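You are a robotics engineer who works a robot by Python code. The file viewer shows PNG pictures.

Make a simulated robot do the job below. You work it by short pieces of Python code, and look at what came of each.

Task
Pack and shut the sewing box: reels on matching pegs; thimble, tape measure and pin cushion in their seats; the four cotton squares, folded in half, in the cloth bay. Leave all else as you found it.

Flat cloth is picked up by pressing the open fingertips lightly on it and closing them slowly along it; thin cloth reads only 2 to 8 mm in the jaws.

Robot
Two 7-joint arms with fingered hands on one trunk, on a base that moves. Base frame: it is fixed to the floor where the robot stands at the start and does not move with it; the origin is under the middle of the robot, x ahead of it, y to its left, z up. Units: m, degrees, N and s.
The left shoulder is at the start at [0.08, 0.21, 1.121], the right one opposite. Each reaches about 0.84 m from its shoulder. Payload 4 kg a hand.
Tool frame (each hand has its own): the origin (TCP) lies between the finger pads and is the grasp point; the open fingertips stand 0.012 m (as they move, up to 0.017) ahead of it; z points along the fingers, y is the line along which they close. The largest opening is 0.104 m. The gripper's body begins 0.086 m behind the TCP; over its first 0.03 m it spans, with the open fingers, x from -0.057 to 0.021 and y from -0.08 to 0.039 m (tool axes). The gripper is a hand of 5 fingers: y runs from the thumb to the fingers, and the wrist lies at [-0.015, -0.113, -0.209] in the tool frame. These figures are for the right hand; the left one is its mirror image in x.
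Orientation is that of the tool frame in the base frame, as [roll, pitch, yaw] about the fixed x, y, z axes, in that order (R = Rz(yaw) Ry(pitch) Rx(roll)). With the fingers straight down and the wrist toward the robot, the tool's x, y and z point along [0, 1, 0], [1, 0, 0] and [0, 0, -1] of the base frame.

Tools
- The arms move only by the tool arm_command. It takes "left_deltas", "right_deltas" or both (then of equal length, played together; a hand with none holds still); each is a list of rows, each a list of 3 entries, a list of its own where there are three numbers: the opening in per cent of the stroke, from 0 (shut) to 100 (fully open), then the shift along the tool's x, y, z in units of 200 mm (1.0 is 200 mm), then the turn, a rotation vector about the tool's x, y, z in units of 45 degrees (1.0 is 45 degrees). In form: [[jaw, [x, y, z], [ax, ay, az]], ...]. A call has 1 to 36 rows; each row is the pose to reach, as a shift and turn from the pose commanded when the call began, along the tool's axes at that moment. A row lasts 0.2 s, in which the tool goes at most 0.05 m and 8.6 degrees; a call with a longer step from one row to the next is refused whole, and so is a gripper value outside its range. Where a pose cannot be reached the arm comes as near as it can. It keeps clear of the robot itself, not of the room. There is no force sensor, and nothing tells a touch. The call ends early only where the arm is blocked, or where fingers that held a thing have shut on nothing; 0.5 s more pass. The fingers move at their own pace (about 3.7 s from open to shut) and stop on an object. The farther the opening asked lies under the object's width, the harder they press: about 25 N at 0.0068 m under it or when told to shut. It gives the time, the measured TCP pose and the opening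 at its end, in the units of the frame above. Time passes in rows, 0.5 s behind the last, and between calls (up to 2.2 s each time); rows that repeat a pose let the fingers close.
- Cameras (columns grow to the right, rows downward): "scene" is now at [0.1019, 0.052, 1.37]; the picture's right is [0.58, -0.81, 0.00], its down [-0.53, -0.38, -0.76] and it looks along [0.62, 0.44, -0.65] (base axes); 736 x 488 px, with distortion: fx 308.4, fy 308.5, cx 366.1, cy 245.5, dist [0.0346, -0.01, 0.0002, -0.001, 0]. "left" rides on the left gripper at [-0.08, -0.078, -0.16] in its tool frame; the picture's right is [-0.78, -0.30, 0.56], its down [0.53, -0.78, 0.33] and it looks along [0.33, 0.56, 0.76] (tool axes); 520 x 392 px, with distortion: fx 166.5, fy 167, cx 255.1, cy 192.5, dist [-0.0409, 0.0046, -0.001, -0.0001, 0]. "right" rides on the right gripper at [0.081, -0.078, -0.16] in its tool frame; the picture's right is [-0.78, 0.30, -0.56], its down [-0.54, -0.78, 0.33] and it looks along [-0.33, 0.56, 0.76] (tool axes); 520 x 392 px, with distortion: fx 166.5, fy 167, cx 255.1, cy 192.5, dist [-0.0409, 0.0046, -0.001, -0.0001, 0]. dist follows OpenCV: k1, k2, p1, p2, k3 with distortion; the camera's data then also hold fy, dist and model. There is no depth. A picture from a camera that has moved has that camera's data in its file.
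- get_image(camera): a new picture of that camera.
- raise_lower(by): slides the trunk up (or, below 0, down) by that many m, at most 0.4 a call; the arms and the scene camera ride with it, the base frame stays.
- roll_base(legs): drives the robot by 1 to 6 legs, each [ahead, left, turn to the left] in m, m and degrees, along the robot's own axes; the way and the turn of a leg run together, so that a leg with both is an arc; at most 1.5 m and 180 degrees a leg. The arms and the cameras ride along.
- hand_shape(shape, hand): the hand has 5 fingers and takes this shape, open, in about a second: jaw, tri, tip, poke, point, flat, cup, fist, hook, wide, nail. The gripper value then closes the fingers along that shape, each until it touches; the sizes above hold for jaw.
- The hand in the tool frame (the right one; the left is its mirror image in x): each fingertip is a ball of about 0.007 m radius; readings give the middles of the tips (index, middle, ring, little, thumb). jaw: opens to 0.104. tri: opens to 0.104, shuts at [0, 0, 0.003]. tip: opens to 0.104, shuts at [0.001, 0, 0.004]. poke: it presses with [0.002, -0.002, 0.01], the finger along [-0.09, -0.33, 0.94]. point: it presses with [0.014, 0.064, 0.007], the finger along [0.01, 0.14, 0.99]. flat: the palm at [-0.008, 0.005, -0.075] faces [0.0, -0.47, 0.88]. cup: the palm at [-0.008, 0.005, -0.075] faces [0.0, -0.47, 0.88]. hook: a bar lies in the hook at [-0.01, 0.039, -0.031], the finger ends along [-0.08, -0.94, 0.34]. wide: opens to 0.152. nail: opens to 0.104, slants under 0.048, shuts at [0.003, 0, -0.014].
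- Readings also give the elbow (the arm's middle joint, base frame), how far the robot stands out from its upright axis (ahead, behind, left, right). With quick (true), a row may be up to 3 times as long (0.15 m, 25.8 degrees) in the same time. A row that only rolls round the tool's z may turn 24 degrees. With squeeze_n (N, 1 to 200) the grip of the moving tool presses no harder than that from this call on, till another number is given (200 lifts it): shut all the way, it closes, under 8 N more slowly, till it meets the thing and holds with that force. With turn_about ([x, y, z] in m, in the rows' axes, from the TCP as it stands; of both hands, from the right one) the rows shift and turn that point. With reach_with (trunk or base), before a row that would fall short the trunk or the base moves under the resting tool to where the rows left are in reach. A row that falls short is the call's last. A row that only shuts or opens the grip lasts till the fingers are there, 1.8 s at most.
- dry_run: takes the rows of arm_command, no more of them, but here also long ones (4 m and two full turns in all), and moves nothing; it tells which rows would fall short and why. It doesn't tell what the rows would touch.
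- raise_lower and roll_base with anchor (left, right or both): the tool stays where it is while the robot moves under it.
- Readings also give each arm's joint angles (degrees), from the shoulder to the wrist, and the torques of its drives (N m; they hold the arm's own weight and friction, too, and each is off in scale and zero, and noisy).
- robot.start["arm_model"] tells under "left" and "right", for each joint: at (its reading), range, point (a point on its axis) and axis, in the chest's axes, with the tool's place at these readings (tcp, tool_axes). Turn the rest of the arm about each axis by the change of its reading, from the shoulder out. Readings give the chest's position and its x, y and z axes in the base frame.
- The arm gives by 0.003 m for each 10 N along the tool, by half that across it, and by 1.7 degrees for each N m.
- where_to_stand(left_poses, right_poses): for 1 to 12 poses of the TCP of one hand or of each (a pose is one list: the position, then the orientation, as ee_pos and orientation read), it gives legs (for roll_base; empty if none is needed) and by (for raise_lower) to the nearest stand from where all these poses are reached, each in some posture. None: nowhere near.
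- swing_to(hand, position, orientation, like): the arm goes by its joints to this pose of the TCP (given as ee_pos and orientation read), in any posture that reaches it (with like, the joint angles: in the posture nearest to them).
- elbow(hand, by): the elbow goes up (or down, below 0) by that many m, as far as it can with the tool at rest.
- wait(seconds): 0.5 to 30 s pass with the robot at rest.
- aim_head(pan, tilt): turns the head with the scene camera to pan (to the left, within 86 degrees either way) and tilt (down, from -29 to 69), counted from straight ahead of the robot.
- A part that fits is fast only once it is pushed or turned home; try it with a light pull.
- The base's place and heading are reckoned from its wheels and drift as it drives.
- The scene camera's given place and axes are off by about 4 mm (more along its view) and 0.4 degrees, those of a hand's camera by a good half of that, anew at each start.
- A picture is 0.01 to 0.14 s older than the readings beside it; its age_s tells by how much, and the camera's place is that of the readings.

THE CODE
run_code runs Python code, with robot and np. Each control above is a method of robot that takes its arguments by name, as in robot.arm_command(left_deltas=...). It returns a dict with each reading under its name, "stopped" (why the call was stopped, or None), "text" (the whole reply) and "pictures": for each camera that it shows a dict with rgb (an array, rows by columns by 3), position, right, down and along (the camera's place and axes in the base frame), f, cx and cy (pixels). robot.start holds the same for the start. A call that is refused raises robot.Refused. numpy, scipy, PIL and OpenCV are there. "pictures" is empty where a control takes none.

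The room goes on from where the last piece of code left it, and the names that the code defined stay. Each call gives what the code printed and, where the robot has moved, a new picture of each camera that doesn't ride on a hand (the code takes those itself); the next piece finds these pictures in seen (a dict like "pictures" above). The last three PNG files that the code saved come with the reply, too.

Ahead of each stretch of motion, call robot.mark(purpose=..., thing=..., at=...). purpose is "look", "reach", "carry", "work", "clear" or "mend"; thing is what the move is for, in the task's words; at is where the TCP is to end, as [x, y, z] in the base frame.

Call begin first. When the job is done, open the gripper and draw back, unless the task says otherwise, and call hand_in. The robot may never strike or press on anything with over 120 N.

Request:
begin()

```text
The code runs in /workdir/runs/start0.
clock: 0.0
left_ee_pos: [0.361, 0.4334, 0.9297]
left_orientation: [-179.9, 0.1, 90.1]
left_finger_gap: 0.1037
left_shape: jaw
left_fingertips: [[-0.0061, 0.0581, 0.0028], [0.0114, 0.0585, 0.0035], [0.028, 0.0596, 0.0004], [0.0426, 0.0563, -0.0185], [-0.0003, -0.0592, 0.0015]]
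left_joint angles: [92.8, 47.9, -46.6, 114.7, 61.1, -101.5, -8.1]
left_joint torques: [-0.03, 8.19, 3.28, 2.31, 0.2, 0.9, 0.04]
left_elbow: [0.055, 0.422, 0.909]
right_ee_pos: [0.4275, 0.0137, 0.9008]
right_orientation: [-179.8, 0.1, 90.0]
right_finger_gap: 0.1037
right_shape: jaw
right_fingertips: [[0.0056, 0.0585, 0.0026], [-0.0111, 0.0593, 0.0035], [-0.0277, 0.0582, 0.0007], [-0.0428, 0.057, -0.0193], [-0.0005, -0.0595, 0.0021]]
right_joint angles: [-77.0, 42.6, 44.9, 109.9, -47.1, -97.9, 6.0]
right_joint torques: [-0.13, 7.35, -2.14, 4.09, -0.14, 1.19, 0.01]
right_elbow: [0.11, -0.019, 0.89]
trunk travel left (down, up): [-0.496, 0.344]
robot x, y, heading: [-0.002, -0.0028, -0.0]
stands out: [0.5, 0.27, 0.5, 0.29]
chest position: [0.0017, 0.0019, 1.1205]
chest axes: [[1.0, 0.0, -0.0015], [0.0, 1.0, -0.0017], [0.0015, 0.0017, 1.0]]
head pan, tilt: [35.4, 40.5]
at 0 s; pictures: scene
```

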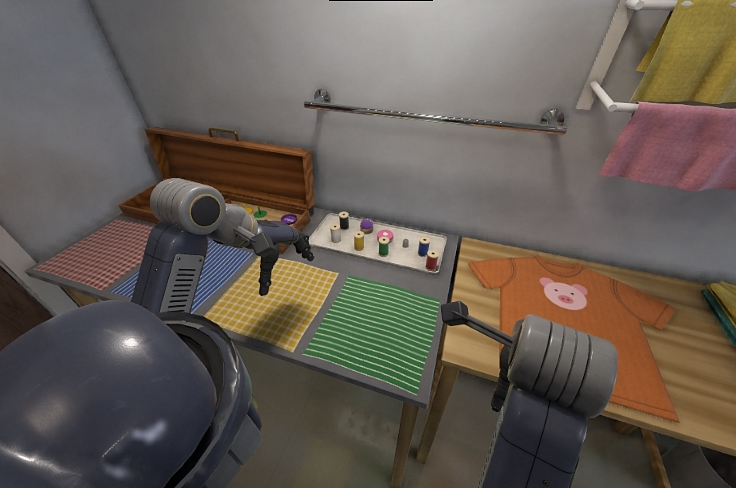

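```python
import numpy as np, cv2, json
from PIL import Image
print(robot.start.keys())
print(robot.start['arm_model'])
print(robot.start['text'])
for k,v in robot.start['pictures'].items():
    print(k,{a:b for a,b in v.items() if a!='rgb'})
def save(name, rgb, scale=2, crop=None):
    im=Image.fromarray(np.asarray(rgb).astype(np.uint8))
    if crop: im=im.crop(crop)
    im=im.resize((int(im.width*scale),int(im.height*scale)),Image.LANCZOS)
    im.save(name)
s0=robot.start['pictures']['scene']
save('s0.png',s0['rgb'],2)
l=robot.get_image(camera='left'); r=robot.get_image(camera='right')
print(l.keys())
save('l.png',l['pictures']['left']['rgb'],2); save('r.png',r['pictures']['right']['rgb'],2)
print({a:b for a,b in l['pictures']['left'].items() if a!='rgb'})
print([m for m in dir(robot) if not m.startswith('_')])
```

```text
dict_keys(['stopped', 'text', 'clock', 'left_ee_pos', 'left_orientation', 'left_finger_gap', 'left_shape', 'left_fingertips', 'left_joint angles', 'left_joint torques', 'left_elbow', 'right_ee_pos', 'right_orientation', 'right_finger_gap', 'right_shape', 'right_fingertips', 'right_joint angles', 'right_joint torques', 'right_elbow', 'trunk travel left (down, up)', 'robot x, y, heading', 'stands out', 'chest position', 'chest axes', 'head pan, tilt', 'pictures', 'arm_model'])
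{'left': {'at': [92.84, 47.92, -46.65, 114.74, 61.13, -101.49, -8.11], 'range': [[-107.0, 107.0], [-66.0, 124.0], [-147.0, 147.0], [2.0, 147.0], [-164.0, 164.0], [-115.0, 115.0], [-172.0, 172.0]], 'point': [[0.0782, 0.208, 0.0706], [0.0783, 0.2081, 0.0006], [0.0751, 0.2749, -0.0596], [0.0535, 0.4209, -0.2103], [0.111, 0.4166, -0.131], [0.2443, 0.4448, 0.0209], [0.2865, 0.4449, -0.0349]], 'axis': [[-0.0015, -0.0017, 1.0], [0.9988, 0.0495, 0.0016], [0.0357, -0.7425, 0.6689], [0.7106, -0.4518, -0.5394], [-0.6532, -0.1384, -0.7444], [0.1139, -0.9899, 0.0841], [-0.6034, -0.0017, 0.7974]], 'slides': [False, False, False, False, False, False, False], 'tcp': [0.3582, 0.4302, -0.1881], 'tool_axes': [[-0.0015, 1.0, 0.001], [1.0, 0.0015, 0.002], [0.002, 0.001, -1.0]]}, 'right': {'at': [-76.96, 42.56, 44.88, 109.87, -47.13, -97.87, 6.02], 'range': [[-107.0, 107.0], [-66.0, 124.0], [-147.0, 147.0], [2.0, 147.0], [-164.0, 164.0], [-115.0, 115.0], [-172.0, 172.0]], 'point': [[0.0782, -0.212, 0.0699], [0.0783, -0.2119, -0.0001], [0.0922, -0.1525, -0.0663], [0.1084, -0.0208, -0.2303], [0.1676, -0.0257, -0.1523], [0.3113, -0.0047, -0.0091], [0.3534, -0.0046, -0.065]], 'axis': [[0.0015, 0.0017, -1.0], [0.9742, -0.2257, 0.0011], [0.1538, 0.6602, -0.7352], [0.5737, -0.6654, -0.4776], [0.7043, 0.1032, 0.7024], [0.084, -0.9945, 0.0619], [0.6018, 0.0011, -0.7986]], 'slides': [False, False, False, False, False, False, False], 'tcp': [0.4248, 0.0106, -0.2183], 'tool_axes': [[-0.0002, 1.0, 0.0013], [1.0, 0.0002, 0.0], [0.0, 0.0013, -1.0]]}}
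clock: 0.0
left_ee_pos: [0.361, 0.4334, 0.9297]
left_orientation: [-179.9, 0.1, 90.1]
left_finger_gap: 0.1037
left_shape: jaw
left_fingertips: [[-0.0061, 0.0581, 0.0028], [0.0114, 0.0585, 0.0035], [0.028, 0.0596, 0.0004], [0.0426, 0.0563, -0.0185], [-0.0003, -0.0592, 0.0015]]
left_joint angles: [92.8, 47.9, -46.6, 114.7, 61.1, -101.5, -8.1]
left_joint torques: [-0.03, 8.19, 3.28, 2.31, 0.2, 0.9, 0.04]
left_elbow: [0.055, 0.422, 0.909]
right_ee_pos: [0.4275, 0.0137, 0.9008]
right_orientation: [-179.8, 0.1, 90.0]
right_finger_gap: 0.1037
right_shape: jaw
right_fingertips: [[0.0056, 0.0585, 0.0026], [-0.0111, 0.0593, 0.0035], [-0.0277, 0.0582, 0.0007], [-0.0428, 0.057, -0.0193], [-0.0005, -0.0595, 0.0021]]
right_joint angles: [-77.0, 42.6, 44.9, 109.9, -47.1, -97.9, 6.0]
right_joint torques: [-0.13, 7.35, -2.14, 4.09, -0.14, 1.19, 0.01]
right_elbow: [0.11, -0.019, 0.89]
trunk travel left (down, up): [-0.496, 0.344]
robot x, y, heading: [-0.002, -0.0028, -0.0]
stands out: [0.5, 0.27, 0.5, 0.29]
chest position: [0.0017, 0.0019, 1.1205]
chest axes: [[1.0, 0.0, -0.0015], [0.0, 1.0, -0.0017], [0.0015, 0.0017, 1.0]]
head pan, tilt: [35.4, 40.5]
scene {'position': array([0.1019, 0.052 , 1.37  ]), 'right': array([ 5.794e-01, -8.150e-01,  5.000e-04]), 'down': array([-0.5301, -0.3773, -0.7594]), 'along': array([ 0.6192,  0.4397, -0.6506]), 'f': 308.4, 'cx': 366.1, 'cy': 245.5, 'fy': 308.5, 'dist': array([ 0.0346, -0.01  ,  0.0002, -0.001 ,  0.    ]), 'model': 'radial', 'age_s': 0.046}
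right {'position': array([0.3492, 0.0941, 1.0607]), 'right': array([ 0.2997, -0.7746,  0.5568]), 'down': array([-0.7764, -0.5373, -0.3295]), 'along': array([ 0.5544, -0.3336, -0.7625]), 'f': 166.5, 'cx': 255.1, 'cy': 192.5, 'fy': 167.0, 'dist': array([-0.0409,  0.0046, -0.001 , -0.0001,  0.    ]), 'model': 'radial', 'age_s': 0.043}
left {'position': array([0.2834, 0.3534, 1.09  ]), 'right': array([-0.2934, -0.778 , -0.5555]), 'down': array([-0.7792,  0.5313, -0.3324]), 'along': array([ 0.5538,  0.3354, -0.7622]), 'f': 166.5, 'cx': 255.1, 'cy': 192.5, 'fy': 167.0, 'dist': array([-0.0409,  0.0046, -0.001 , -0.0001,  0.    ]), 'model': 'radial', 'age_s': 0.033}
dict_keys(['stopped', 'text', 'taken', 'pictures'])
{'position': array([0.2834, 0.3534, 1.09  ]), 'right': array([-0.2934, -0.778 , -0.5555]), 'down': array([-0.7792,  0.5313, -0.3324]), 'along': array([ 0.5538,  0.3354, -0.7622]), 'f': 166.5, 'cx': 255.1, 'cy': 192.5, 'fy': 167.0, 'dist': array([-0.0409,  0.0046, -0.001 , -0.0001,  0.    ]), 'model': 'radial', 'age_s': 0.033}
['Refused', 'start']
at 0 s; pictures: s0.png, l.png, r.png
```

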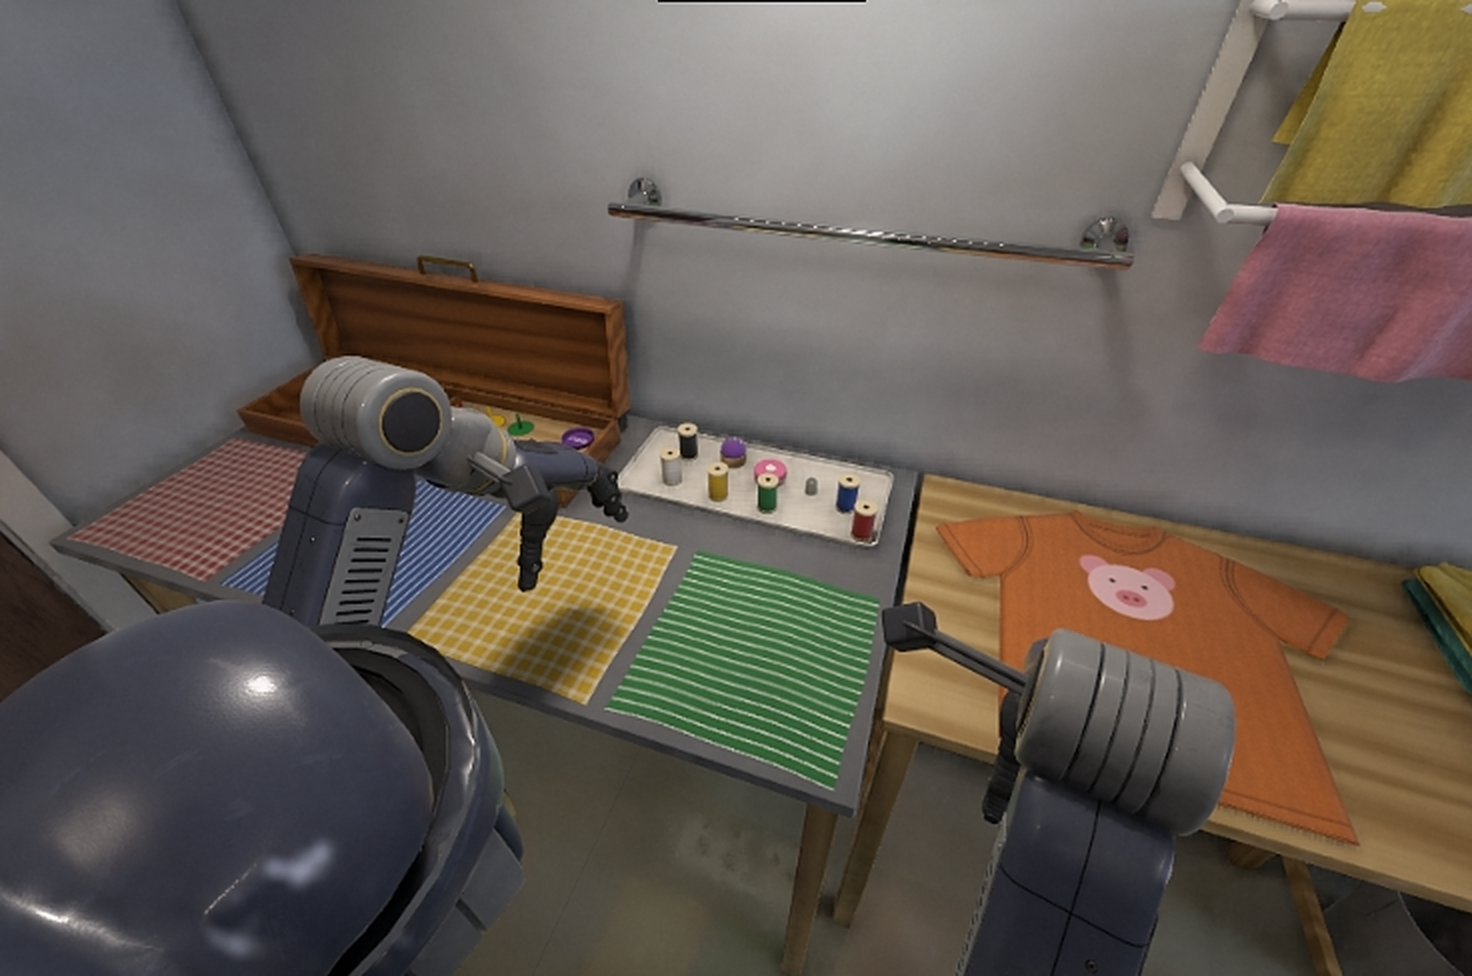

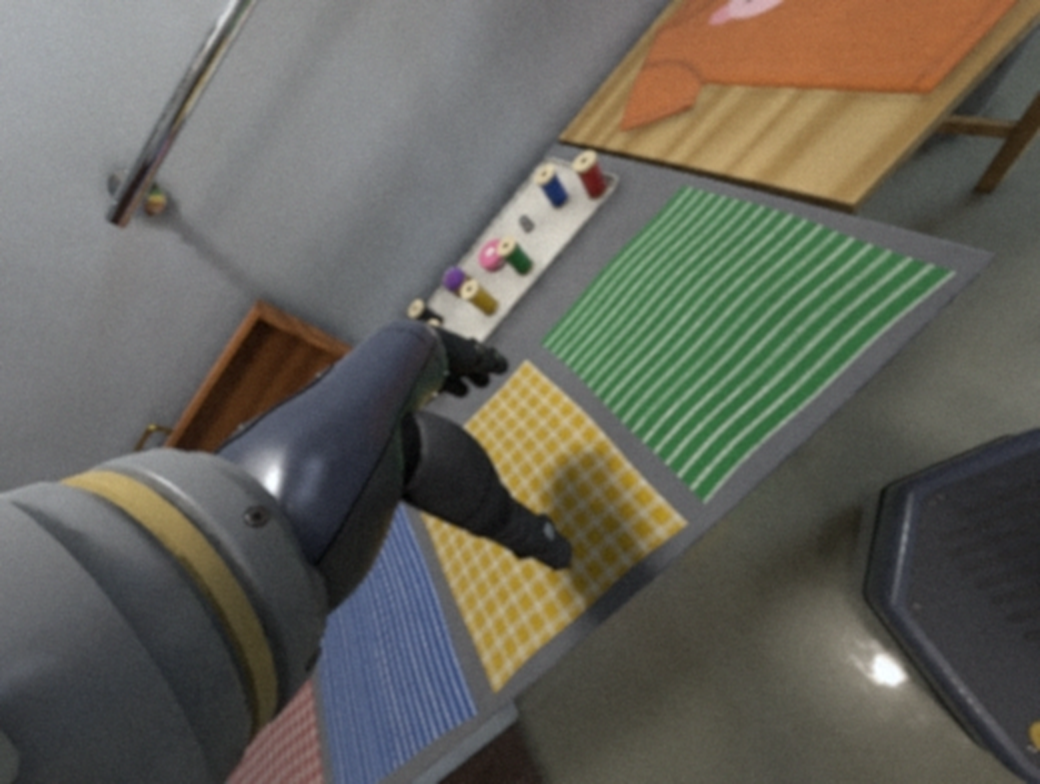

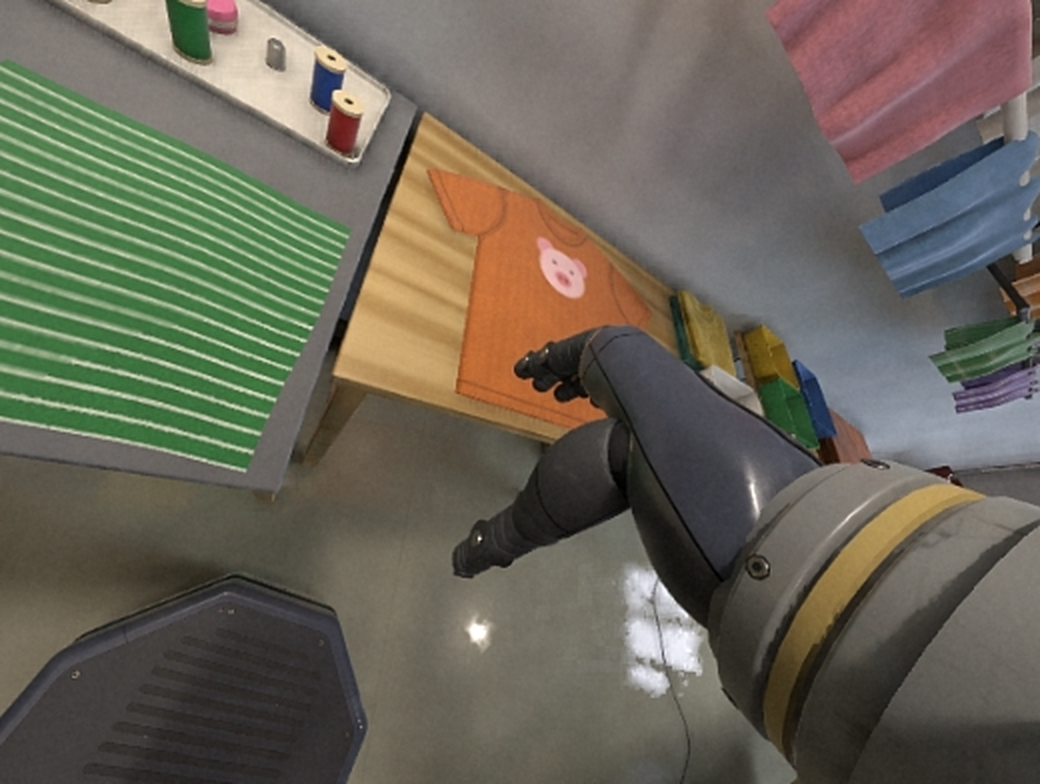

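```python
from scipy.spatial.transform import Rotation as Rot
def K(c): return np.array([[c['f'],0,c['cx']],[0,c.get('fy',c['f']),c['cy']],[0,0,1.]])
def CR(c):
    R=np.array([c['right'],c['down'],c['along']]).T
    u,s,vt=np.linalg.svd(R); return u@vt
def ray(c,u,v):
    p=cv2.undistortPointsIter(np.array([[[u,v]]],float),K(c),np.array(c['dist']),None,None,(3,50,1e-9))[0,0]
    d=CR(c)@np.array([p[0],p[1],1.]); return np.array(c['position']),d/np.linalg.norm(d)
def onz(c,u,v,z):
    o,d=ray(c,u,v); return o+d*(z-o[2])/d[2]
def proj(c,P):
    P=np.atleast_2d(np.array(P,float)); Q=(P-c['position'])@CR(c)
    uv,_=cv2.projectPoints(Q,np.zeros(3),np.zeros(3),K(c),np.array(c['dist'])); return uv[:,0,:]
def tri(obs):
    A=np.zeros((3,3));b=np.zeros(3);rs=[]
    for c,u,v in obs:
        o,d=ray(c,u,v);M=np.eye(3)-np.outer(d,d);A+=M;b+=M@o;rs.append((o,M))
    p=np.linalg.solve(A,b); return p,[round(float(np.linalg.norm(M@(p-o))),4) for o,M in rs]
np.set_printoptions(precision=4,suppress=True,linewidth=150)
L0=l['pictures']['left'];R0=r['pictures']['right']
def h(c,u,v): return (c,(u+.5)/2-.5,(v+.5)/2-.5)
print('green near right',tri([h(s0,836,787),h(L0,955,273),h(R0,246,471)]))
print('green far right',tri([h(s0,880,602),h(L0,686,186),h(R0,350,232)]))
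print('green far left',tri([h(s0,697,552),h(L0,543,345),h(R0,5,61)]))
print('green near left',tri([h(s0,606,709),h(L0,704,503)]))
print('yel near right',tri([h(s0,587,702),h(L0,687,523)]))
print('yel far right',tri([h(s0,677,546),h(L0,527,361)]))
print('table near right',tri([h(s0,853,808),h(L0,992,255),h(R0,278,490)]))
print('red top',tri([h(s0,866,506),h(L0,586,159),h(R0,347,102)]))
print('blue top',tri([h(s0,849,480),h(L0,544,174),h(R0,331,58)]))
def ortho(c,z,xr,yr,res=0.001):
    xs=np.arange(xr[1],xr[0],-res); ys=np.arange(yr[1],yr[0],-res)
    X,Y=np.meshgrid(xs,ys,indexing='ij')
    P=np.stack([X.ravel(),Y.ravel(),np.full(X.size,z)],1)
    Q=(P-c['position'])@CR(c)
    x=Q[:,0]/Q[:,2];y=Q[:,1]/Q[:,2];k1,k2,p1,p2,k3=c['dist'];r2=x*x+y*y
    f=1+k1*r2+k2*r2**2+k3*r2**3
    u=(x*f+2*p1*x*y+p2*(r2+2*x*x))*c['f']+c['cx'];v=(y*f+p1*(r2+2*y*y)+2*p2*x*y)*c['fy']+c['cy']
    bad=(Q[:,2]<0.01)|(r2>5);u[bad]=-10
    return cv2.remap(np.asarray(c['rgb']).astype(np.uint8),u.reshape(X.shape).astype(np.float32),v.reshape(X.shape).astype(np.float32),cv2.INTER_CUBIC)
save('a.png',s0['rgb'],6,(290,195,460,285))
```

```text
green near right (array([0.3773, 0.1296, 0.7611]), [0.0043, 0.0022, 0.0043])
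green far right (array([0.6185, 0.1945, 0.7566]), [0.0035, 0.0026, 0.0039])
green far left (array([0.5481, 0.4343, 0.7601]), [0.0047, 0.0025, 0.0024])
green near left (array([0.3124, 0.3709, 0.7542]), [0.0014, 0.0014])
yel near right (array([0.3037, 0.3903, 0.7612]), [0.002, 0.002])
yel far right (array([0.5553, 0.471 , 0.7428]), [0.0009, 0.0009])
table near right (array([0.3745, 0.106 , 0.7571]), [0.0009, 0.0033, 0.0036])
red top (array([0.7059, 0.2658, 0.8158]), [0.0035, 0.0015, 0.0042])
blue top (array([0.75  , 0.3132, 0.8119]), [0.0038, 0.0027, 0.003])
at 0 s; pictures: a.png
```

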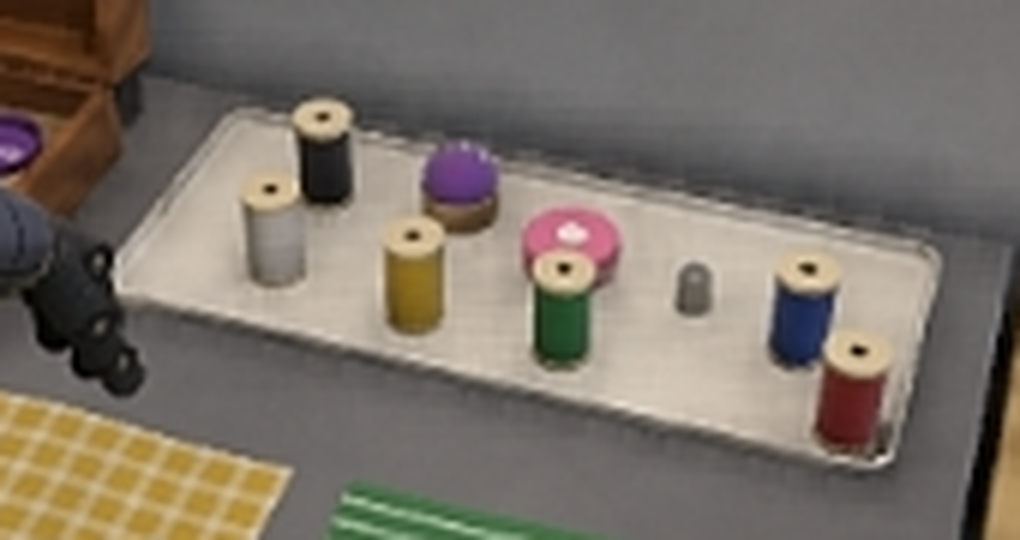

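```python
o=ortho(s0,0.757,(0.0,0.95),(0.0,1.4),0.001)
for x in np.arange(0,0.95,0.1):
    i=int((0.95-x)/0.001); cv2.line(o,(0,i),(15,i),(255,255,255),1); cv2.putText(o,'%.1f'%x,(16,i+4),0,0.45,(255,255,0),1)
for y in np.arange(0,1.4,0.1):
    j=int((1.4-y)/0.001); cv2.line(o,(j,0),(j,15),(255,255,255),1); cv2.putText(o,'%.1f'%y,(j-10,28),0,0.45,(255,255,0),1)
save('o.png',o,1)
save('a.png',s0['rgb'],5,(100,110,330,260))
for n,(u,v) in dict(tnl=(53,545),tnr=(853,808),tfr=(917,472),redNL=(68,536),redNR=(206,580),redFL=(232,438),blueNL=(224,586),blueFR=(505,505),yelNL=(410,632)).items():
    print(n,onz(*h(s0,u,v),0.757))
```

```text
tnl [0.063  1.1495 0.757 ]
tnr [0.3751 0.1053 0.757 ]
tfr [0.8931 0.2561 0.757 ]
redNL [0.0805 1.1546 0.757 ]
redNR [0.1511 0.9159 0.757 ]
redFL [0.3145 1.2232 0.757 ]
blueNL [0.1594 0.8865 0.757 ]
blueFR [0.4647 0.7232 0.757 ]
yelNL [0.2512 0.631  0.757 ]
at 0 s; pictures: o.png, a.png
```

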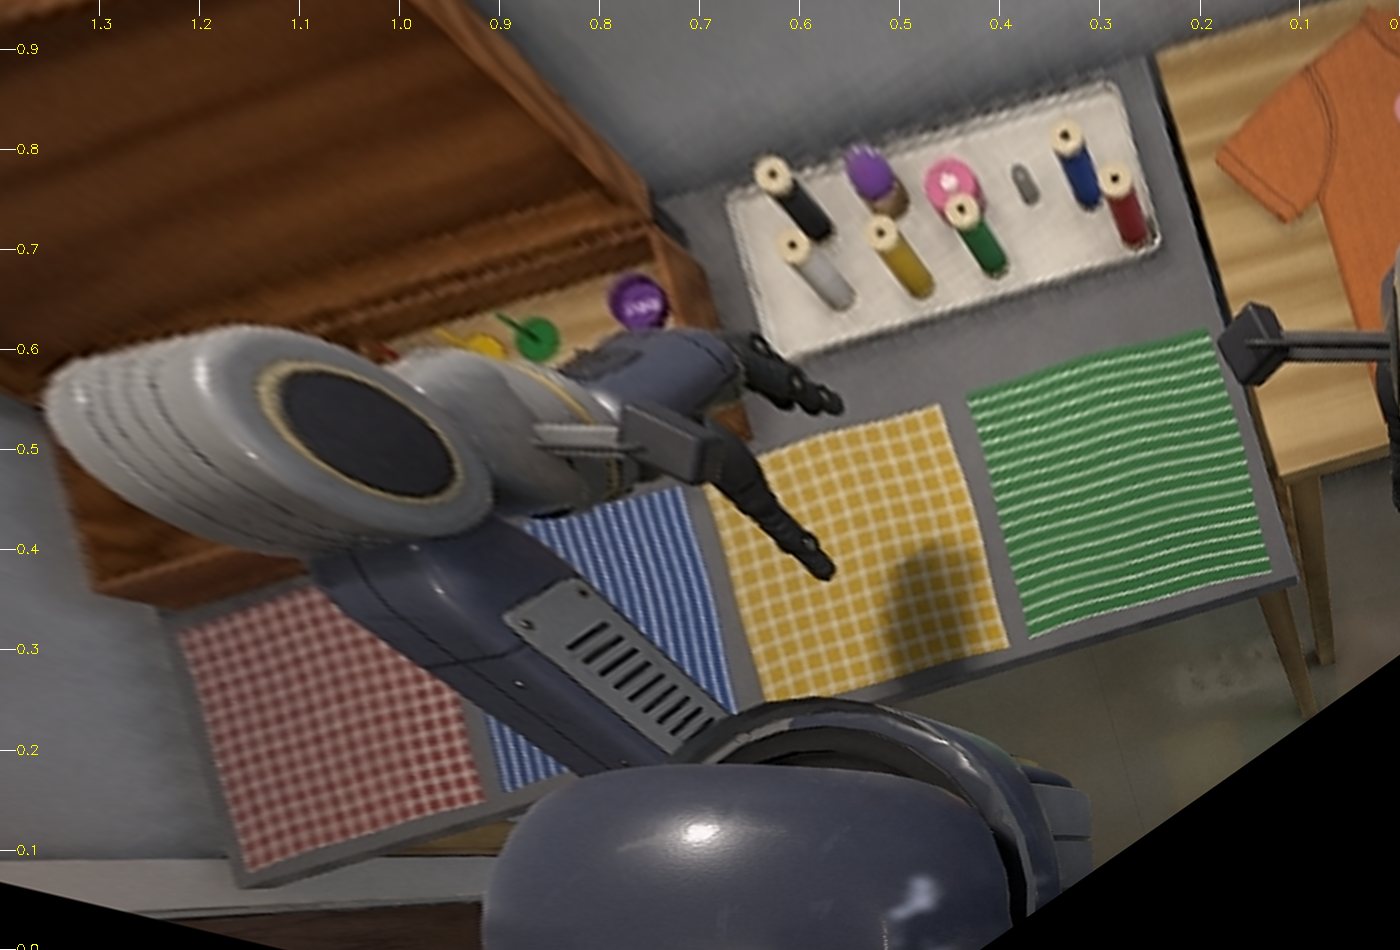

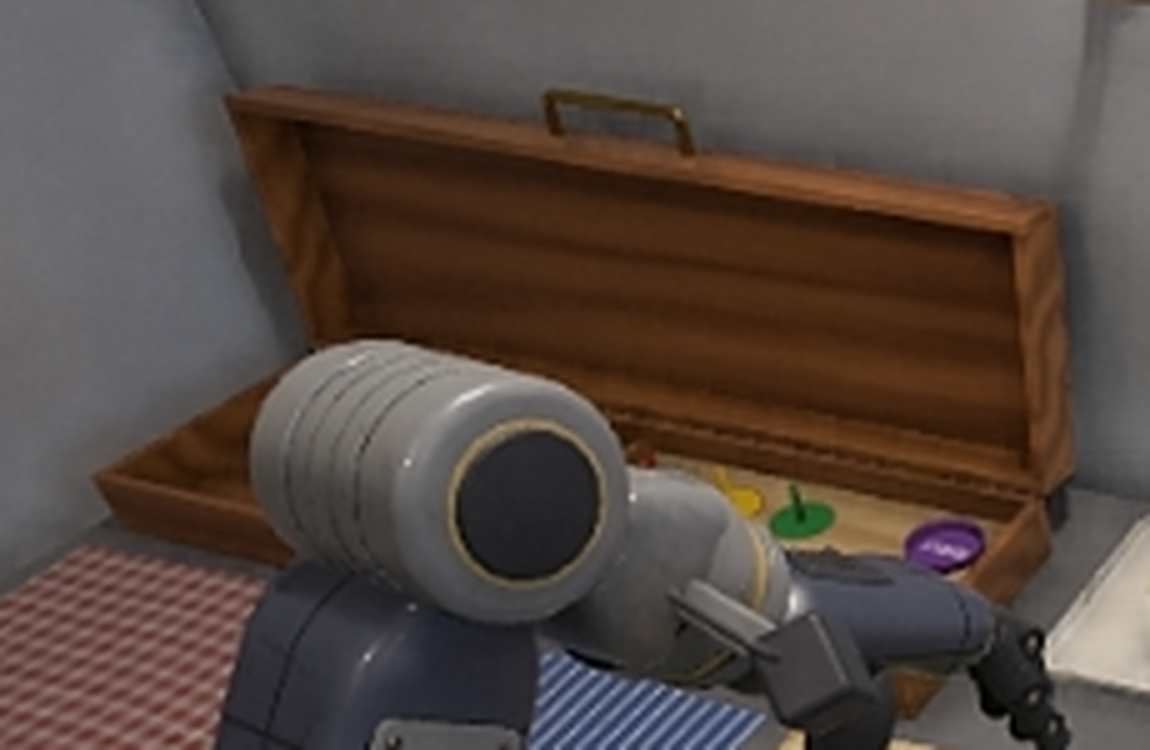

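```python
th=np.arctan2(0.3751-0.063,1.1495-0.1053); print(np.degrees(th))
O=np.array([0.3751,0.1053,0]); A_=np.array([np.cos(th),np.sin(th),0]); B_=np.array([-np.sin(th),np.cos(th),0])
def T(p): p=np.array(p)-O; return np.array([p@A_,p@B_,p[2]])
def W(a,b,z): return O+a*A_+b*B_+np.array([0,0,z])
def cp(u,v,x0,y0,s): return (x0+(u+.5)/s-.5, y0+(v+.5)/s-.5)
for n,(u,v) in dict(black=(322,117),white=(269,189),yellow=(413,236),green=(563,269),blue=(808,269),red=(858,350)).items():
    print(n,T(onz(s0,*cp(u,v,290,195,6),0.814)))
for n,(u,v,z) in dict(pin=(461,180,.795),tape=(572,232,.78),thimble=(694,290,.77)).items():
    print(n,T(onz(s0,*cp(u,v,290,195,6),z)))
for n,(u,v,z) in dict(boxNLbot=(125,530,.757),boxNLtop=(95,477,.81),boxNRbot=(912,718,.757),boxFRbot=(1048,548,.757),boxFRtop=(1040,497,.81),purple=(945,545,.775),gpeg=(802,520,.77)).items():
    print(n,T(onz(s0,*cp(u,v,100,110,5),z)))
def ona(c,u,v,a):
    o,d=ray(c,u,v); t=(a-T(o)[0])/(d@A_); return T(o+t*d)
def onb(c,u,v,b):
    o,d=ray(c,u,v); t=(b-T(o)[1])/(d@B_); return T(o+t*d)
print('corner',ona(s0,88,0,.56),ona(s0,146,125,.56))
print('rail',ona(s0,305,104,.49),ona(s0,566,130,.49), T(tri([h(s0,612,208),h(L0,118,220)])[0]))
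print('lid',T(tri([(s0,*cp(1022,222,100,110,5)),h(L0,260,300)])[0]), ona(s0,*cp(228,97,100,110,5),.52))
print('doorframe',[onb(s0,u,v,1.12) for u,v in [(0,226),(40,262),(0,262),(55,312)]])
print('robot',T([0,0,0]))
for z in (0.15,0.25,0.35):
    print(z,[onz(*h(R0,u,v),z)[:2] for u,v in [(235,577),(335,607),(367,715),(60,650)]])
print(tri([h(R0,235,577),h(L0,868,590)]),tri([h(R0,335,607),h(L0,883,487)]),tri([h(R0,335,607),h(L0,868,590)]),tri([h(R0,235,577),h(L0,883,487)]))
```

```text
16.640832097550497
black [0.458  0.3524 0.814 ]
white [0.3914 0.354  0.814 ]
yellow [0.3792 0.2733 0.814 ]
green [0.3785 0.1977 0.814 ]
blue [0.4158 0.0882 0.814 ]
red [0.3662 0.0563 0.814 ]
pin [0.4535 0.274  0.795 ]
tape [0.4488 0.2122 0.78  ]
thimble [0.4356 0.1441 0.77  ]
boxNLbot [0.2851 1.0773 0.757 ]
boxNLtop [0.2752 1.0555 0.81  ]
boxNRbot [0.2872 0.4813 0.757 ]
boxFRbot [0.468  0.4834 0.757 ]
boxFRtop [0.4526 0.4743 0.81  ]
purple [0.4273 0.5354 0.775 ]
gpeg [0.4275 0.645  0.77  ]
corner [0.56   1.1571 1.3112] [0.56   1.1583 0.9575]
rail [0.49   0.4575 1.12  ] [ 0.49   -0.1619  1.1237] [0.4845 0.4551 1.1233]
lid [0.4678 0.4657 0.9893] [0.52   1.117  0.9619]
doorframe [array([0.037 , 1.12  , 0.8794]), array([0.0459, 1.12  , 0.7445]), array([-0.0149,  1.12  ,  0.7995]), array([-0.0117,  1.12  ,  0.5858])]
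robot [-0.3895  0.0065  0.    ]
0.15 [array([0.2423, 0.1024]), array([ 0.2505, -0.1035]), array([ 0.0901, -0.2684]), array([0.0766, 0.2612])]
0.25 [array([0.254 , 0.1015]), array([ 0.2613, -0.0818]), array([ 0.1185, -0.2286]), array([0.1065, 0.2429])]
0.35 [array([0.2658, 0.1006]), array([ 0.2722, -0.0601]), array([ 0.147 , -0.1888]), array([0.1365, 0.2245])]
(array([ 0.1101,  0.1414, -0.3141]), [0.0846, 0.0846]) (array([ 0.1806, -0.2651, -0.9303]), [0.0843, 0.0843]) (array([0.6197, 0.589 , 3.1923]), [0.0499, 0.0499]) (array([0.2513, 0.1041, 0.1734]), [0.0065, 0.0065])
at 0 s; pictures: none, as the robot has not moved
```

```python
from scipy.optimize import least_squares
AM=robot.start['arm_model']
def rodr(ax,t):
    x,y,z=ax;c=np.cos(t);s=np.sin(t);C=1-c
    return np.array([[c+x*x*C,x*y*C-z*s,x*z*C+y*s],[y*x*C+z*s,c+y*y*C,y*z*C-x*s],[z*x*C-y*s,z*y*C+x*s,c+z*z*C]])
AMn={k:dict(at=np.array(m['at']),pt=np.array(m['point']),ax=np.array(m['axis'])/np.linalg.norm(m['axis'],axis=1)[:,None],tcp=np.array(m['tcp']),R=Rot.from_matrix(np.array(m['tool_axes']).T).as_matrix(),rng=np.array(m['range'])) for k,m in AM.items()}
def fk(hand,q):
    m=AMn[hand];R=np.eye(3);t=np.zeros(3);pts=[];axs=[]
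    for i in range(7):
        p=R@m['pt'][i]+t;pts.append(p);axs.append(R@m['ax'][i])
        Ri=rodr(m['ax'][i],np.radians(q[i]-m['at'][i]))
        t=t+R@(m['pt'][i]-Ri@m['pt'][i]);R=R@Ri
    return R@m['tcp']+t,R@m['R'],np.array(pts),np.array(axs)
def ik(hand,p,R,q0=None,it=80):
    m=AMn[hand];q=np.array(m['at'] if q0 is None else q0,float);lo=m['rng'][:,0]+3;hi=m['rng'][:,1]-3
    for k in range(it):
        pp,RR,pts,axs=fk(hand,q)
        e=np.r_[p-pp,0.25*Rot.from_matrix(R@RR.T).as_rotvec()]
        if np.linalg.norm(e)<2e-4: break
        J=np.vstack([np.cross(axs,pp-pts).T,0.25*axs.T])
        for _ in range(2):
            dq=J.T@np.linalg.solve(J@J.T+1e-3*np.eye(6),e)
            blk=((q<=lo)&(dq<0))|((q>=hi)&(dq>0)); J[:,blk]=0
        dq=np.degrees(dq);dq*=min(1,12/max(np.abs(dq).max(),1e-9));q=np.clip(q+dq,lo,hi)
    return q,float(np.linalg.norm(e)),pts
def Rz(d): return Rot.from_euler('z',d,degrees=True).as_matrix()
RD=np.array([[0,1,0],[1,0,0],[0,0,-1.]])
def down(yaw,tilt=0,side=0):
    # yaw: heading of tool y; tilt>0: fingers lean forward (toward tool y)
    return Rz(yaw)@RD@Rot.from_euler('x',-tilt,degrees=True).as_matrix()@Rot.from_euler('y',side,degrees=True).as_matrix()
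def test(hand,stand,zc,a,b,z,yaw,tilt=0,q0=None):
    Rb=Rz(stand[2]);p=Rb.T@(np.array([a,b,z])-np.array([stand[0],stand[1],zc]))
    q,e,pts=ik(hand,p,Rb.T@down(yaw,tilt),q0)
    return q,e,(Rb@pts.T).T+np.array([stand[0],stand[1],zc])
for stand in [(-0.22,0.5,25),(-0.22,0.55,15),(-0.2,0.58,10),(-0.2,0.6,0)]:
    print(stand)
    for a,b,yaws in [(.366,.056,(-30,0)),(.416,.088,(-30,0)),(.458,.352,(0,)),(.43,.535,(0,30)),(.43,.65,(0,30)),(.43,.77,(0,30,45))]:
        for yw in yaws:
            q,e,pts=test('right',stand,1.12,a,b,0.82,yw); print('  ',a,b,yw,q.round(0),round(e,4),pts[3].round(2))
```

```text
(-0.22, 0.5, 25)
   0.366 0.056 -30 [ 24.  51.  63.  86. -24. -78. -36.] 0.0001 [0.17 0.36 0.92]
   0.366 0.056 0 [ 36.  53.  58.  78. -11. -92. -65.] 0.0001 [0.17 0.31 0.93]
   0.416 0.088 -30 [ 19.  54.  62.  80. -30. -73. -29.] 0.0001 [0.17 0.38 0.94]
   0.416 0.088 0 [ 30.  56.  59.  73. -15. -86. -60.] 0.0001 [0.18 0.34 0.94]
   0.458 0.352 0 [-12.  50.  61.  85. -27. -76. -29.] 0.0001 [0.11 0.49 0.92]
   0.43 0.535 0 [-34.  49.  56.  82. -41. -72.  -1.] 0.0 [0.04 0.54 0.92]
   0.43 0.535 30 [-26.  49.  56.  82. -19. -80. -37.] 0.0001 [0.07 0.52 0.92]
   0.43 0.65 0 [-38.  56.  50.  65. -52. -69.  18.] 0.0 [0.04 0.56 0.94]
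   0.43 0.65 30 [-32.  54.  51.  68. -28. -71. -22.] 0.0 [0.06 0.55 0.94]
   0.43 0.77 0 [-34.  69.  43.  32. -63. -64.  43.] 0.0001 [0.07 0.58 1.  ]
   0.43 0.77 30 [-32.  65.  45.  43. -39. -60.  -2.] 0.0 [0.07 0.57 0.98]
   0.43 0.77 45 [-29.  65.  46.  42. -27. -62. -22.] 0.0001 [0.09 0.56 0.98]
(-0.22, 0.55, 15)
   0.366 0.056 -30 [ 19.  56.  61.  76. -27. -74. -36.] 0.0001 [0.15 0.37 0.94]
   0.366 0.056 0 [ 30.  58.  57.  66. -13. -87. -65.] 0.0002 [0.16 0.32 0.95]
   0.416 0.088 -30 [ 15.  58.  60.  69. -33. -69. -28.] 0.0 [0.16 0.38 0.95]
   0.416 0.088 0 [ 26.  61.  57.  61. -17. -81. -59.] 0.0 [0.17 0.33 0.96]
   0.458 0.352 0 [-14.  53.  58.  77. -26. -74. -30.] 0.0001 [0.11 0.49 0.93]
   0.43 0.535 0 [-37.  51.  54.  77. -39. -71.  -4.] 0.0002 [0.04 0.55 0.92]
   0.43 0.535 30 [-28.  51.  53.  76. -17. -79. -40.] 0.0001 [0.07 0.53 0.92]
   0.43 0.65 0 [-41.  57.  48.  61. -49. -67.  15.] 0.0 [0.03 0.58 0.95]
   0.43 0.65 30 [-35.  56.  49.  64. -25. -70. -24.] 0.0 [0.05 0.56 0.94]
   0.43 0.77 0 [-39.  69.  41.  30. -61. -63.  40.] 0.0001 [0.06 0.6  1.  ]
   0.43 0.77 30 [-37.  66.  43.  39. -36. -59.  -5.] 0.0001 [0.07 0.58 0.98]
   0.43 0.77 45 [-33.  67.  44.  37. -25. -61. -25.] 0.0001 [0.08 0.57 0.99]
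(-0.2, 0.58, 10)
   0.366 0.056 -30 [ 17.  57.  61.  73. -27. -73. -37.] 0.0 [0.16 0.37 0.95]
   0.366 0.056 0 [ 29.  60.  57.  63. -13. -86. -66.] 0.0001 [0.16 0.32 0.96]
   0.416 0.088 -30 [ 14.  59.  59.  67. -32. -69. -29.] 0.0002 [0.17 0.39 0.96]
   0.416 0.088 0 [ 25.  62.  57.  58. -16. -80. -60.] 0.0 [0.17 0.34 0.97]
   0.458 0.352 0 [-16.  52.  57.  78. -24. -75. -32.] 0.0001 [0.11 0.5  0.93]
   0.43 0.535 0 [-40.  49.  53.  80. -36. -73.  -6.] 0.0001 [0.04 0.56 0.92]
   0.43 0.535 30 [-31.  50.  53.  78. -15. -81. -42.] 0.0001 [0.07 0.54 0.92]
   0.43 0.65 0 [-46.  55.  48.  66. -46. -69.  12.] 0.0 [0.03 0.59 0.94]
   0.43 0.65 30 [-40.  54.  48.  67. -23. -72. -26.] 0.0 [0.05 0.57 0.93]
   0.43 0.77 0 [-45.  66.  41.  38. -57. -64.  35.] 0.0001 [0.06 0.61 0.98]
   0.43 0.77 30 [-42.  63.  43.  46. -33. -62.  -8.] 0.0001 [0.06 0.6  0.97]
   0.43 0.77 45 [-38.  64.  43.  44. -22. -64. -28.] 0.0 [0.08 0.59 0.97]
(-0.2, 0.6, 0)
   0.366 0.056 -30 [ 10.  60.  58.  64. -29. -69. -33.] 0.0 [0.13 0.36 0.96]
   0.366 0.056 0 [ 21.  63.  55.  53. -15. -81. -63.] 0.0 [0.13 0.31 0.97]
   0.416 0.088 -30 [  7.  62.  57.  56. -34. -64. -24.] 0.0 [0.14 0.37 0.97]
   0.416 0.088 0 [ 18.  66.  54.  46. -18. -74. -57.] 0.0 [0.14 0.32 0.99]
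   0.458 0.352 0 [-21.  56.  53.  67. -25. -71. -30.] 0.0 [0.1  0.49 0.94]
   0.43 0.535 0 [-43.  53.  49.  71. -36. -70.  -5.] 0.0001 [0.04 0.56 0.93]
   0.43 0.535 30 [-35.  54.  49.  68. -15. -77. -41.] 0.0001 [0.06 0.53 0.93]
   0.43 0.65 0 [-49.  58.  44.  56. -46. -66.  13.] 0.0002 [0.03 0.58 0.95]
   0.43 0.65 30 [-43.  58.  45.  57. -22. -69. -26.] 0.0001 [0.05 0.57 0.95]
   0.43 0.77 0 [-47.  71.  37.  24. -57. -60.  39.] 0.0001 [0.06 0.6  1.01]
   0.43 0.77 30 [-45.  68.  40.  33. -33. -57.  -7.] 0.0 [0.06 0.59 0.99]
   0.43 0.77 45 [-41.  69.  40.  29. -21. -59. -27.] 0.0001 [0.08 0.58 1.  ]
at 0 s; pictures: none, as the robot has not moved
```

```python
ST=dict(robot.start)
def upd(r,show=True):
    for k,v in r.items():
        if k not in('pictures','text'): ST[k]=v
    if r.get('stopped'): print('STOPPED:',r['stopped'])
    return r
def basepose():
    x,y,hd=ST['robot x, y, heading']; return np.array([x,y,0.]),hd
def arc_leg(d_world,hd,turn):
    d=Rz(-hd-turn/2)@d_world; t=np.radians(turn)/2
    if abs(t)>1e-6: d=d*t/np.sin(t)
    return [float(d[0]),float(d[1]),float(turn)]
TH=np.degrees(th)
goal=W(-0.21,0.49,0); p0,hd=basepose(); D=goal-p0; turn=TH+20-hd
legs=[arc_leg(0.35*D,hd,turn),arc_leg(0.65*D,hd+turn,0)]
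print(legs,goal)
robot.mark(purpose='reach',thing='reels on the tray',at=[float(v) for v in W(0.19,0.65,0.90)])
r=upd(robot.roll_base(legs=legs)); print(r['text'])
r=upd(robot.aim_head(pan=-8,tilt=45))
R1=robot.get_image(camera='right')['pictures']['right']; L1=robot.get_image(camera='left')['pictures']['left']
save('r.png',R1['rgb'],2.5); save('l.png',L1['rgb'],2)
print(T(basepose()[0]),basepose()[1]-TH)
```

```text
[[0.06993167693862733, 0.17090840085764528, 36.6408320975505], [0.21927770945718672, 0.25607408797016795, 0.0]] [0.0336 0.5146 0.    ]
clock: 4.0
left_ee_pos: [0.0783, 1.0774, 0.9314]
left_orientation: [-180.0, 0.1, 125.9]
left_finger_gap: 0.1037
left_shape: jaw
left_fingertips: [[-0.0061, 0.0581, 0.0028], [0.0114, 0.0585, 0.0035], [0.028, 0.0596, 0.0004], [0.0426, 0.0563, -0.0185], [-0.0003, -0.0592, 0.0015]]
left_joint angles: [92.8, 48.0, -46.5, 114.8, 61.3, -101.6, -8.0]
left_joint torques: [-0.47, 7.72, 2.91, 2.0, -0.01, 0.98, 0.01]
left_elbow: [-0.163, 0.892, 0.91]
right_ee_pos: [0.3783, 0.7755, 0.9014]
right_orientation: [-179.8, 0.1, 125.9]
right_finger_gap: 0.1037
right_shape: jaw
right_fingertips: [[0.0056, 0.0585, 0.0026], [-0.0111, 0.0593, 0.0035], [-0.0277, 0.0582, 0.0007], [-0.0428, 0.057, -0.0193], [-0.0005, -0.0595, 0.0021]]
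right_joint angles: [-76.9, 42.5, 44.9, 110.1, -47.1, -98.0, 5.9]
right_joint torques: [0.29, 7.73, -2.44, 3.62, -0.19, 1.3, 0.06]
right_elbow: [0.14, 0.565, 0.89]
trunk travel left (down, up): [-0.496, 0.344]
robot x, y, heading: [0.0397, 0.5178, 35.5]
stands out: [0.5, 0.27, 0.5, 0.29]
chest position: [0.0399, 0.5174, 1.1205]
chest axes: [[0.8107, 0.5855, -0.0004], [-0.5855, 0.8107, -0.0004], [0.0001, 0.0006, 1.0]]
head pan, tilt: [35.4, 40.5]
[-0.2032  0.4915  0.    ] 18.859167902449503
at 6 s; pictures: scene, r.png, l.png
```

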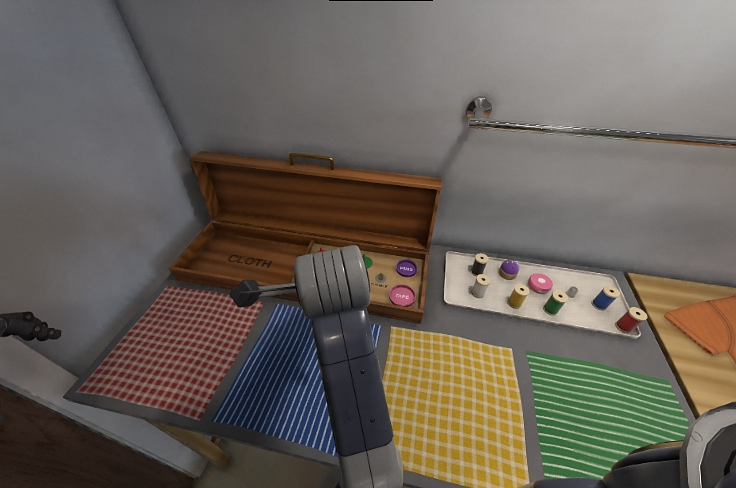

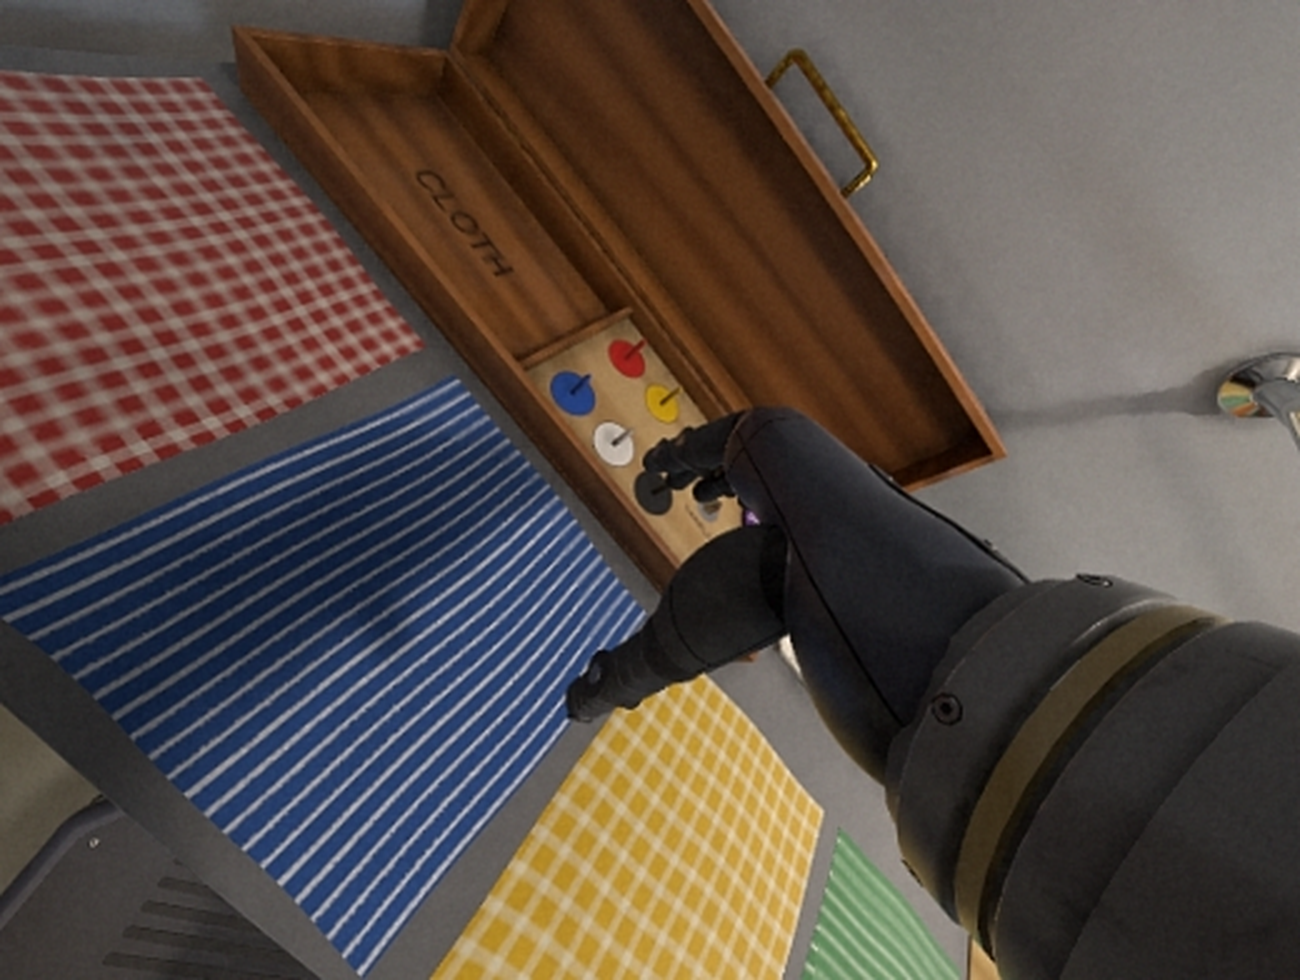

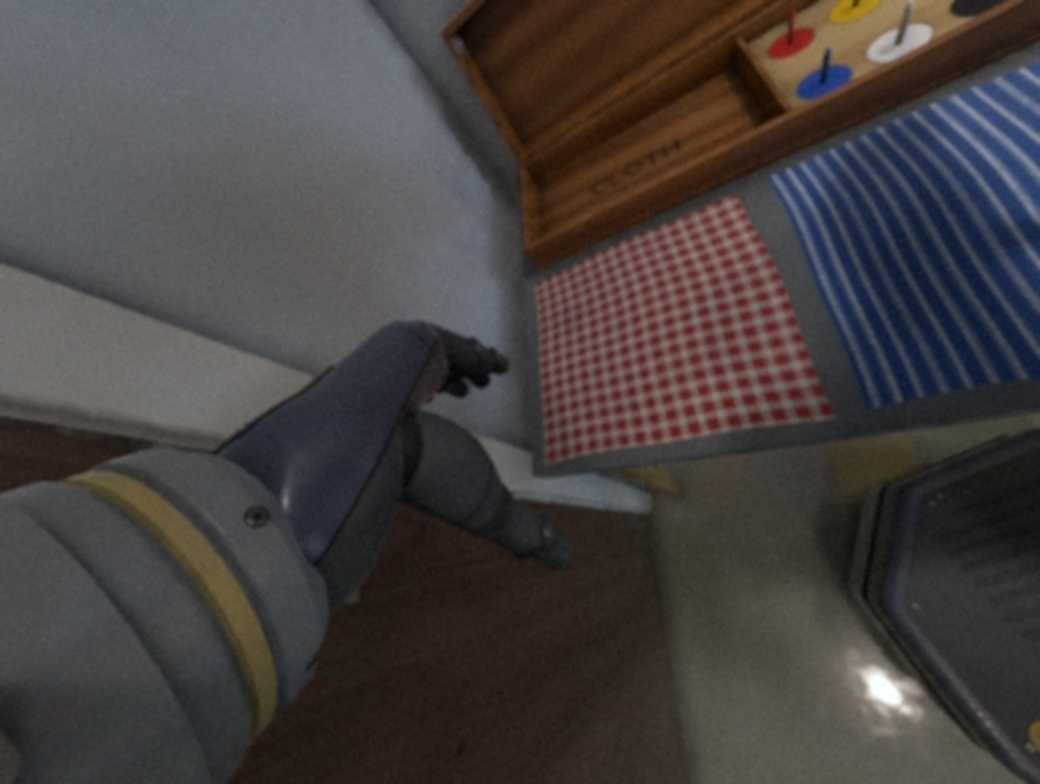

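```python
S1=seen['scene']
def grid(name,c,crop,s,step=10,gain=1.0,pts=None):
    x0,y0,x1,y1=crop
    im=np.array(Image.fromarray(np.asarray(c['rgb']).astype(np.uint8)).crop(crop).resize((int((x1-x0)*s),int((y1-y0)*s)),Image.BICUBIC)).astype(float)
    im=np.ascontiguousarray((255*(im/255)**(1/gain)).astype(np.uint8))
    for x in range((x0//step+1)*step,x1,step):
        X=int((x-x0+.5)*s); cv2.line(im,(X,0),(X,8),(255,255,0),1); cv2.putText(im,str(x),(X-12,20),0,0.38,(255,255,0),1)
    for y in range((y0//step+1)*step,y1,step):
        Y=int((y-y0+.5)*s); cv2.line(im,(0,Y),(8,Y),(255,255,0),1); cv2.putText(im,str(y),(10,Y+4),0,0.38,(255,255,0),1)
    if pts is not None:
        for u,v in pts:
            cv2.circle(im,(int(((u-x0+.5)*s-.5)*16),int(((v-y0+.5)*s-.5)*16)),24,(0,255,255),-1,cv2.LINE_AA,4)
    Image.fromarray(im).save(name)
grid('a.png',S1,(350,230,660,350),5,gain=1.2)
grid('b.png',R1,(200,115,320,235),9,gain=1.4)
grid('c.png',S1,(160,140,460,330),5,gain=1.3)
print({a:b for a,b in S1.items() if a!='rgb'})
```

```text
{'position': array([0.1372, 0.5759, 1.3636]), 'right': array([ 0.467 , -0.8843,  0.0019]), 'down': array([-0.6247, -0.3314, -0.707 ]), 'along': array([ 0.6258,  0.329 , -0.7072]), 'f': 308.4, 'cx': 366.1, 'cy': 245.5, 'fy': 308.5, 'dist': array([ 0.0346, -0.01  ,  0.0002, -0.001 ,  0.    ]), 'model': 'radial', 'age_s': 0.035}
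at 6 s; pictures: a.png, b.png, c.png
```

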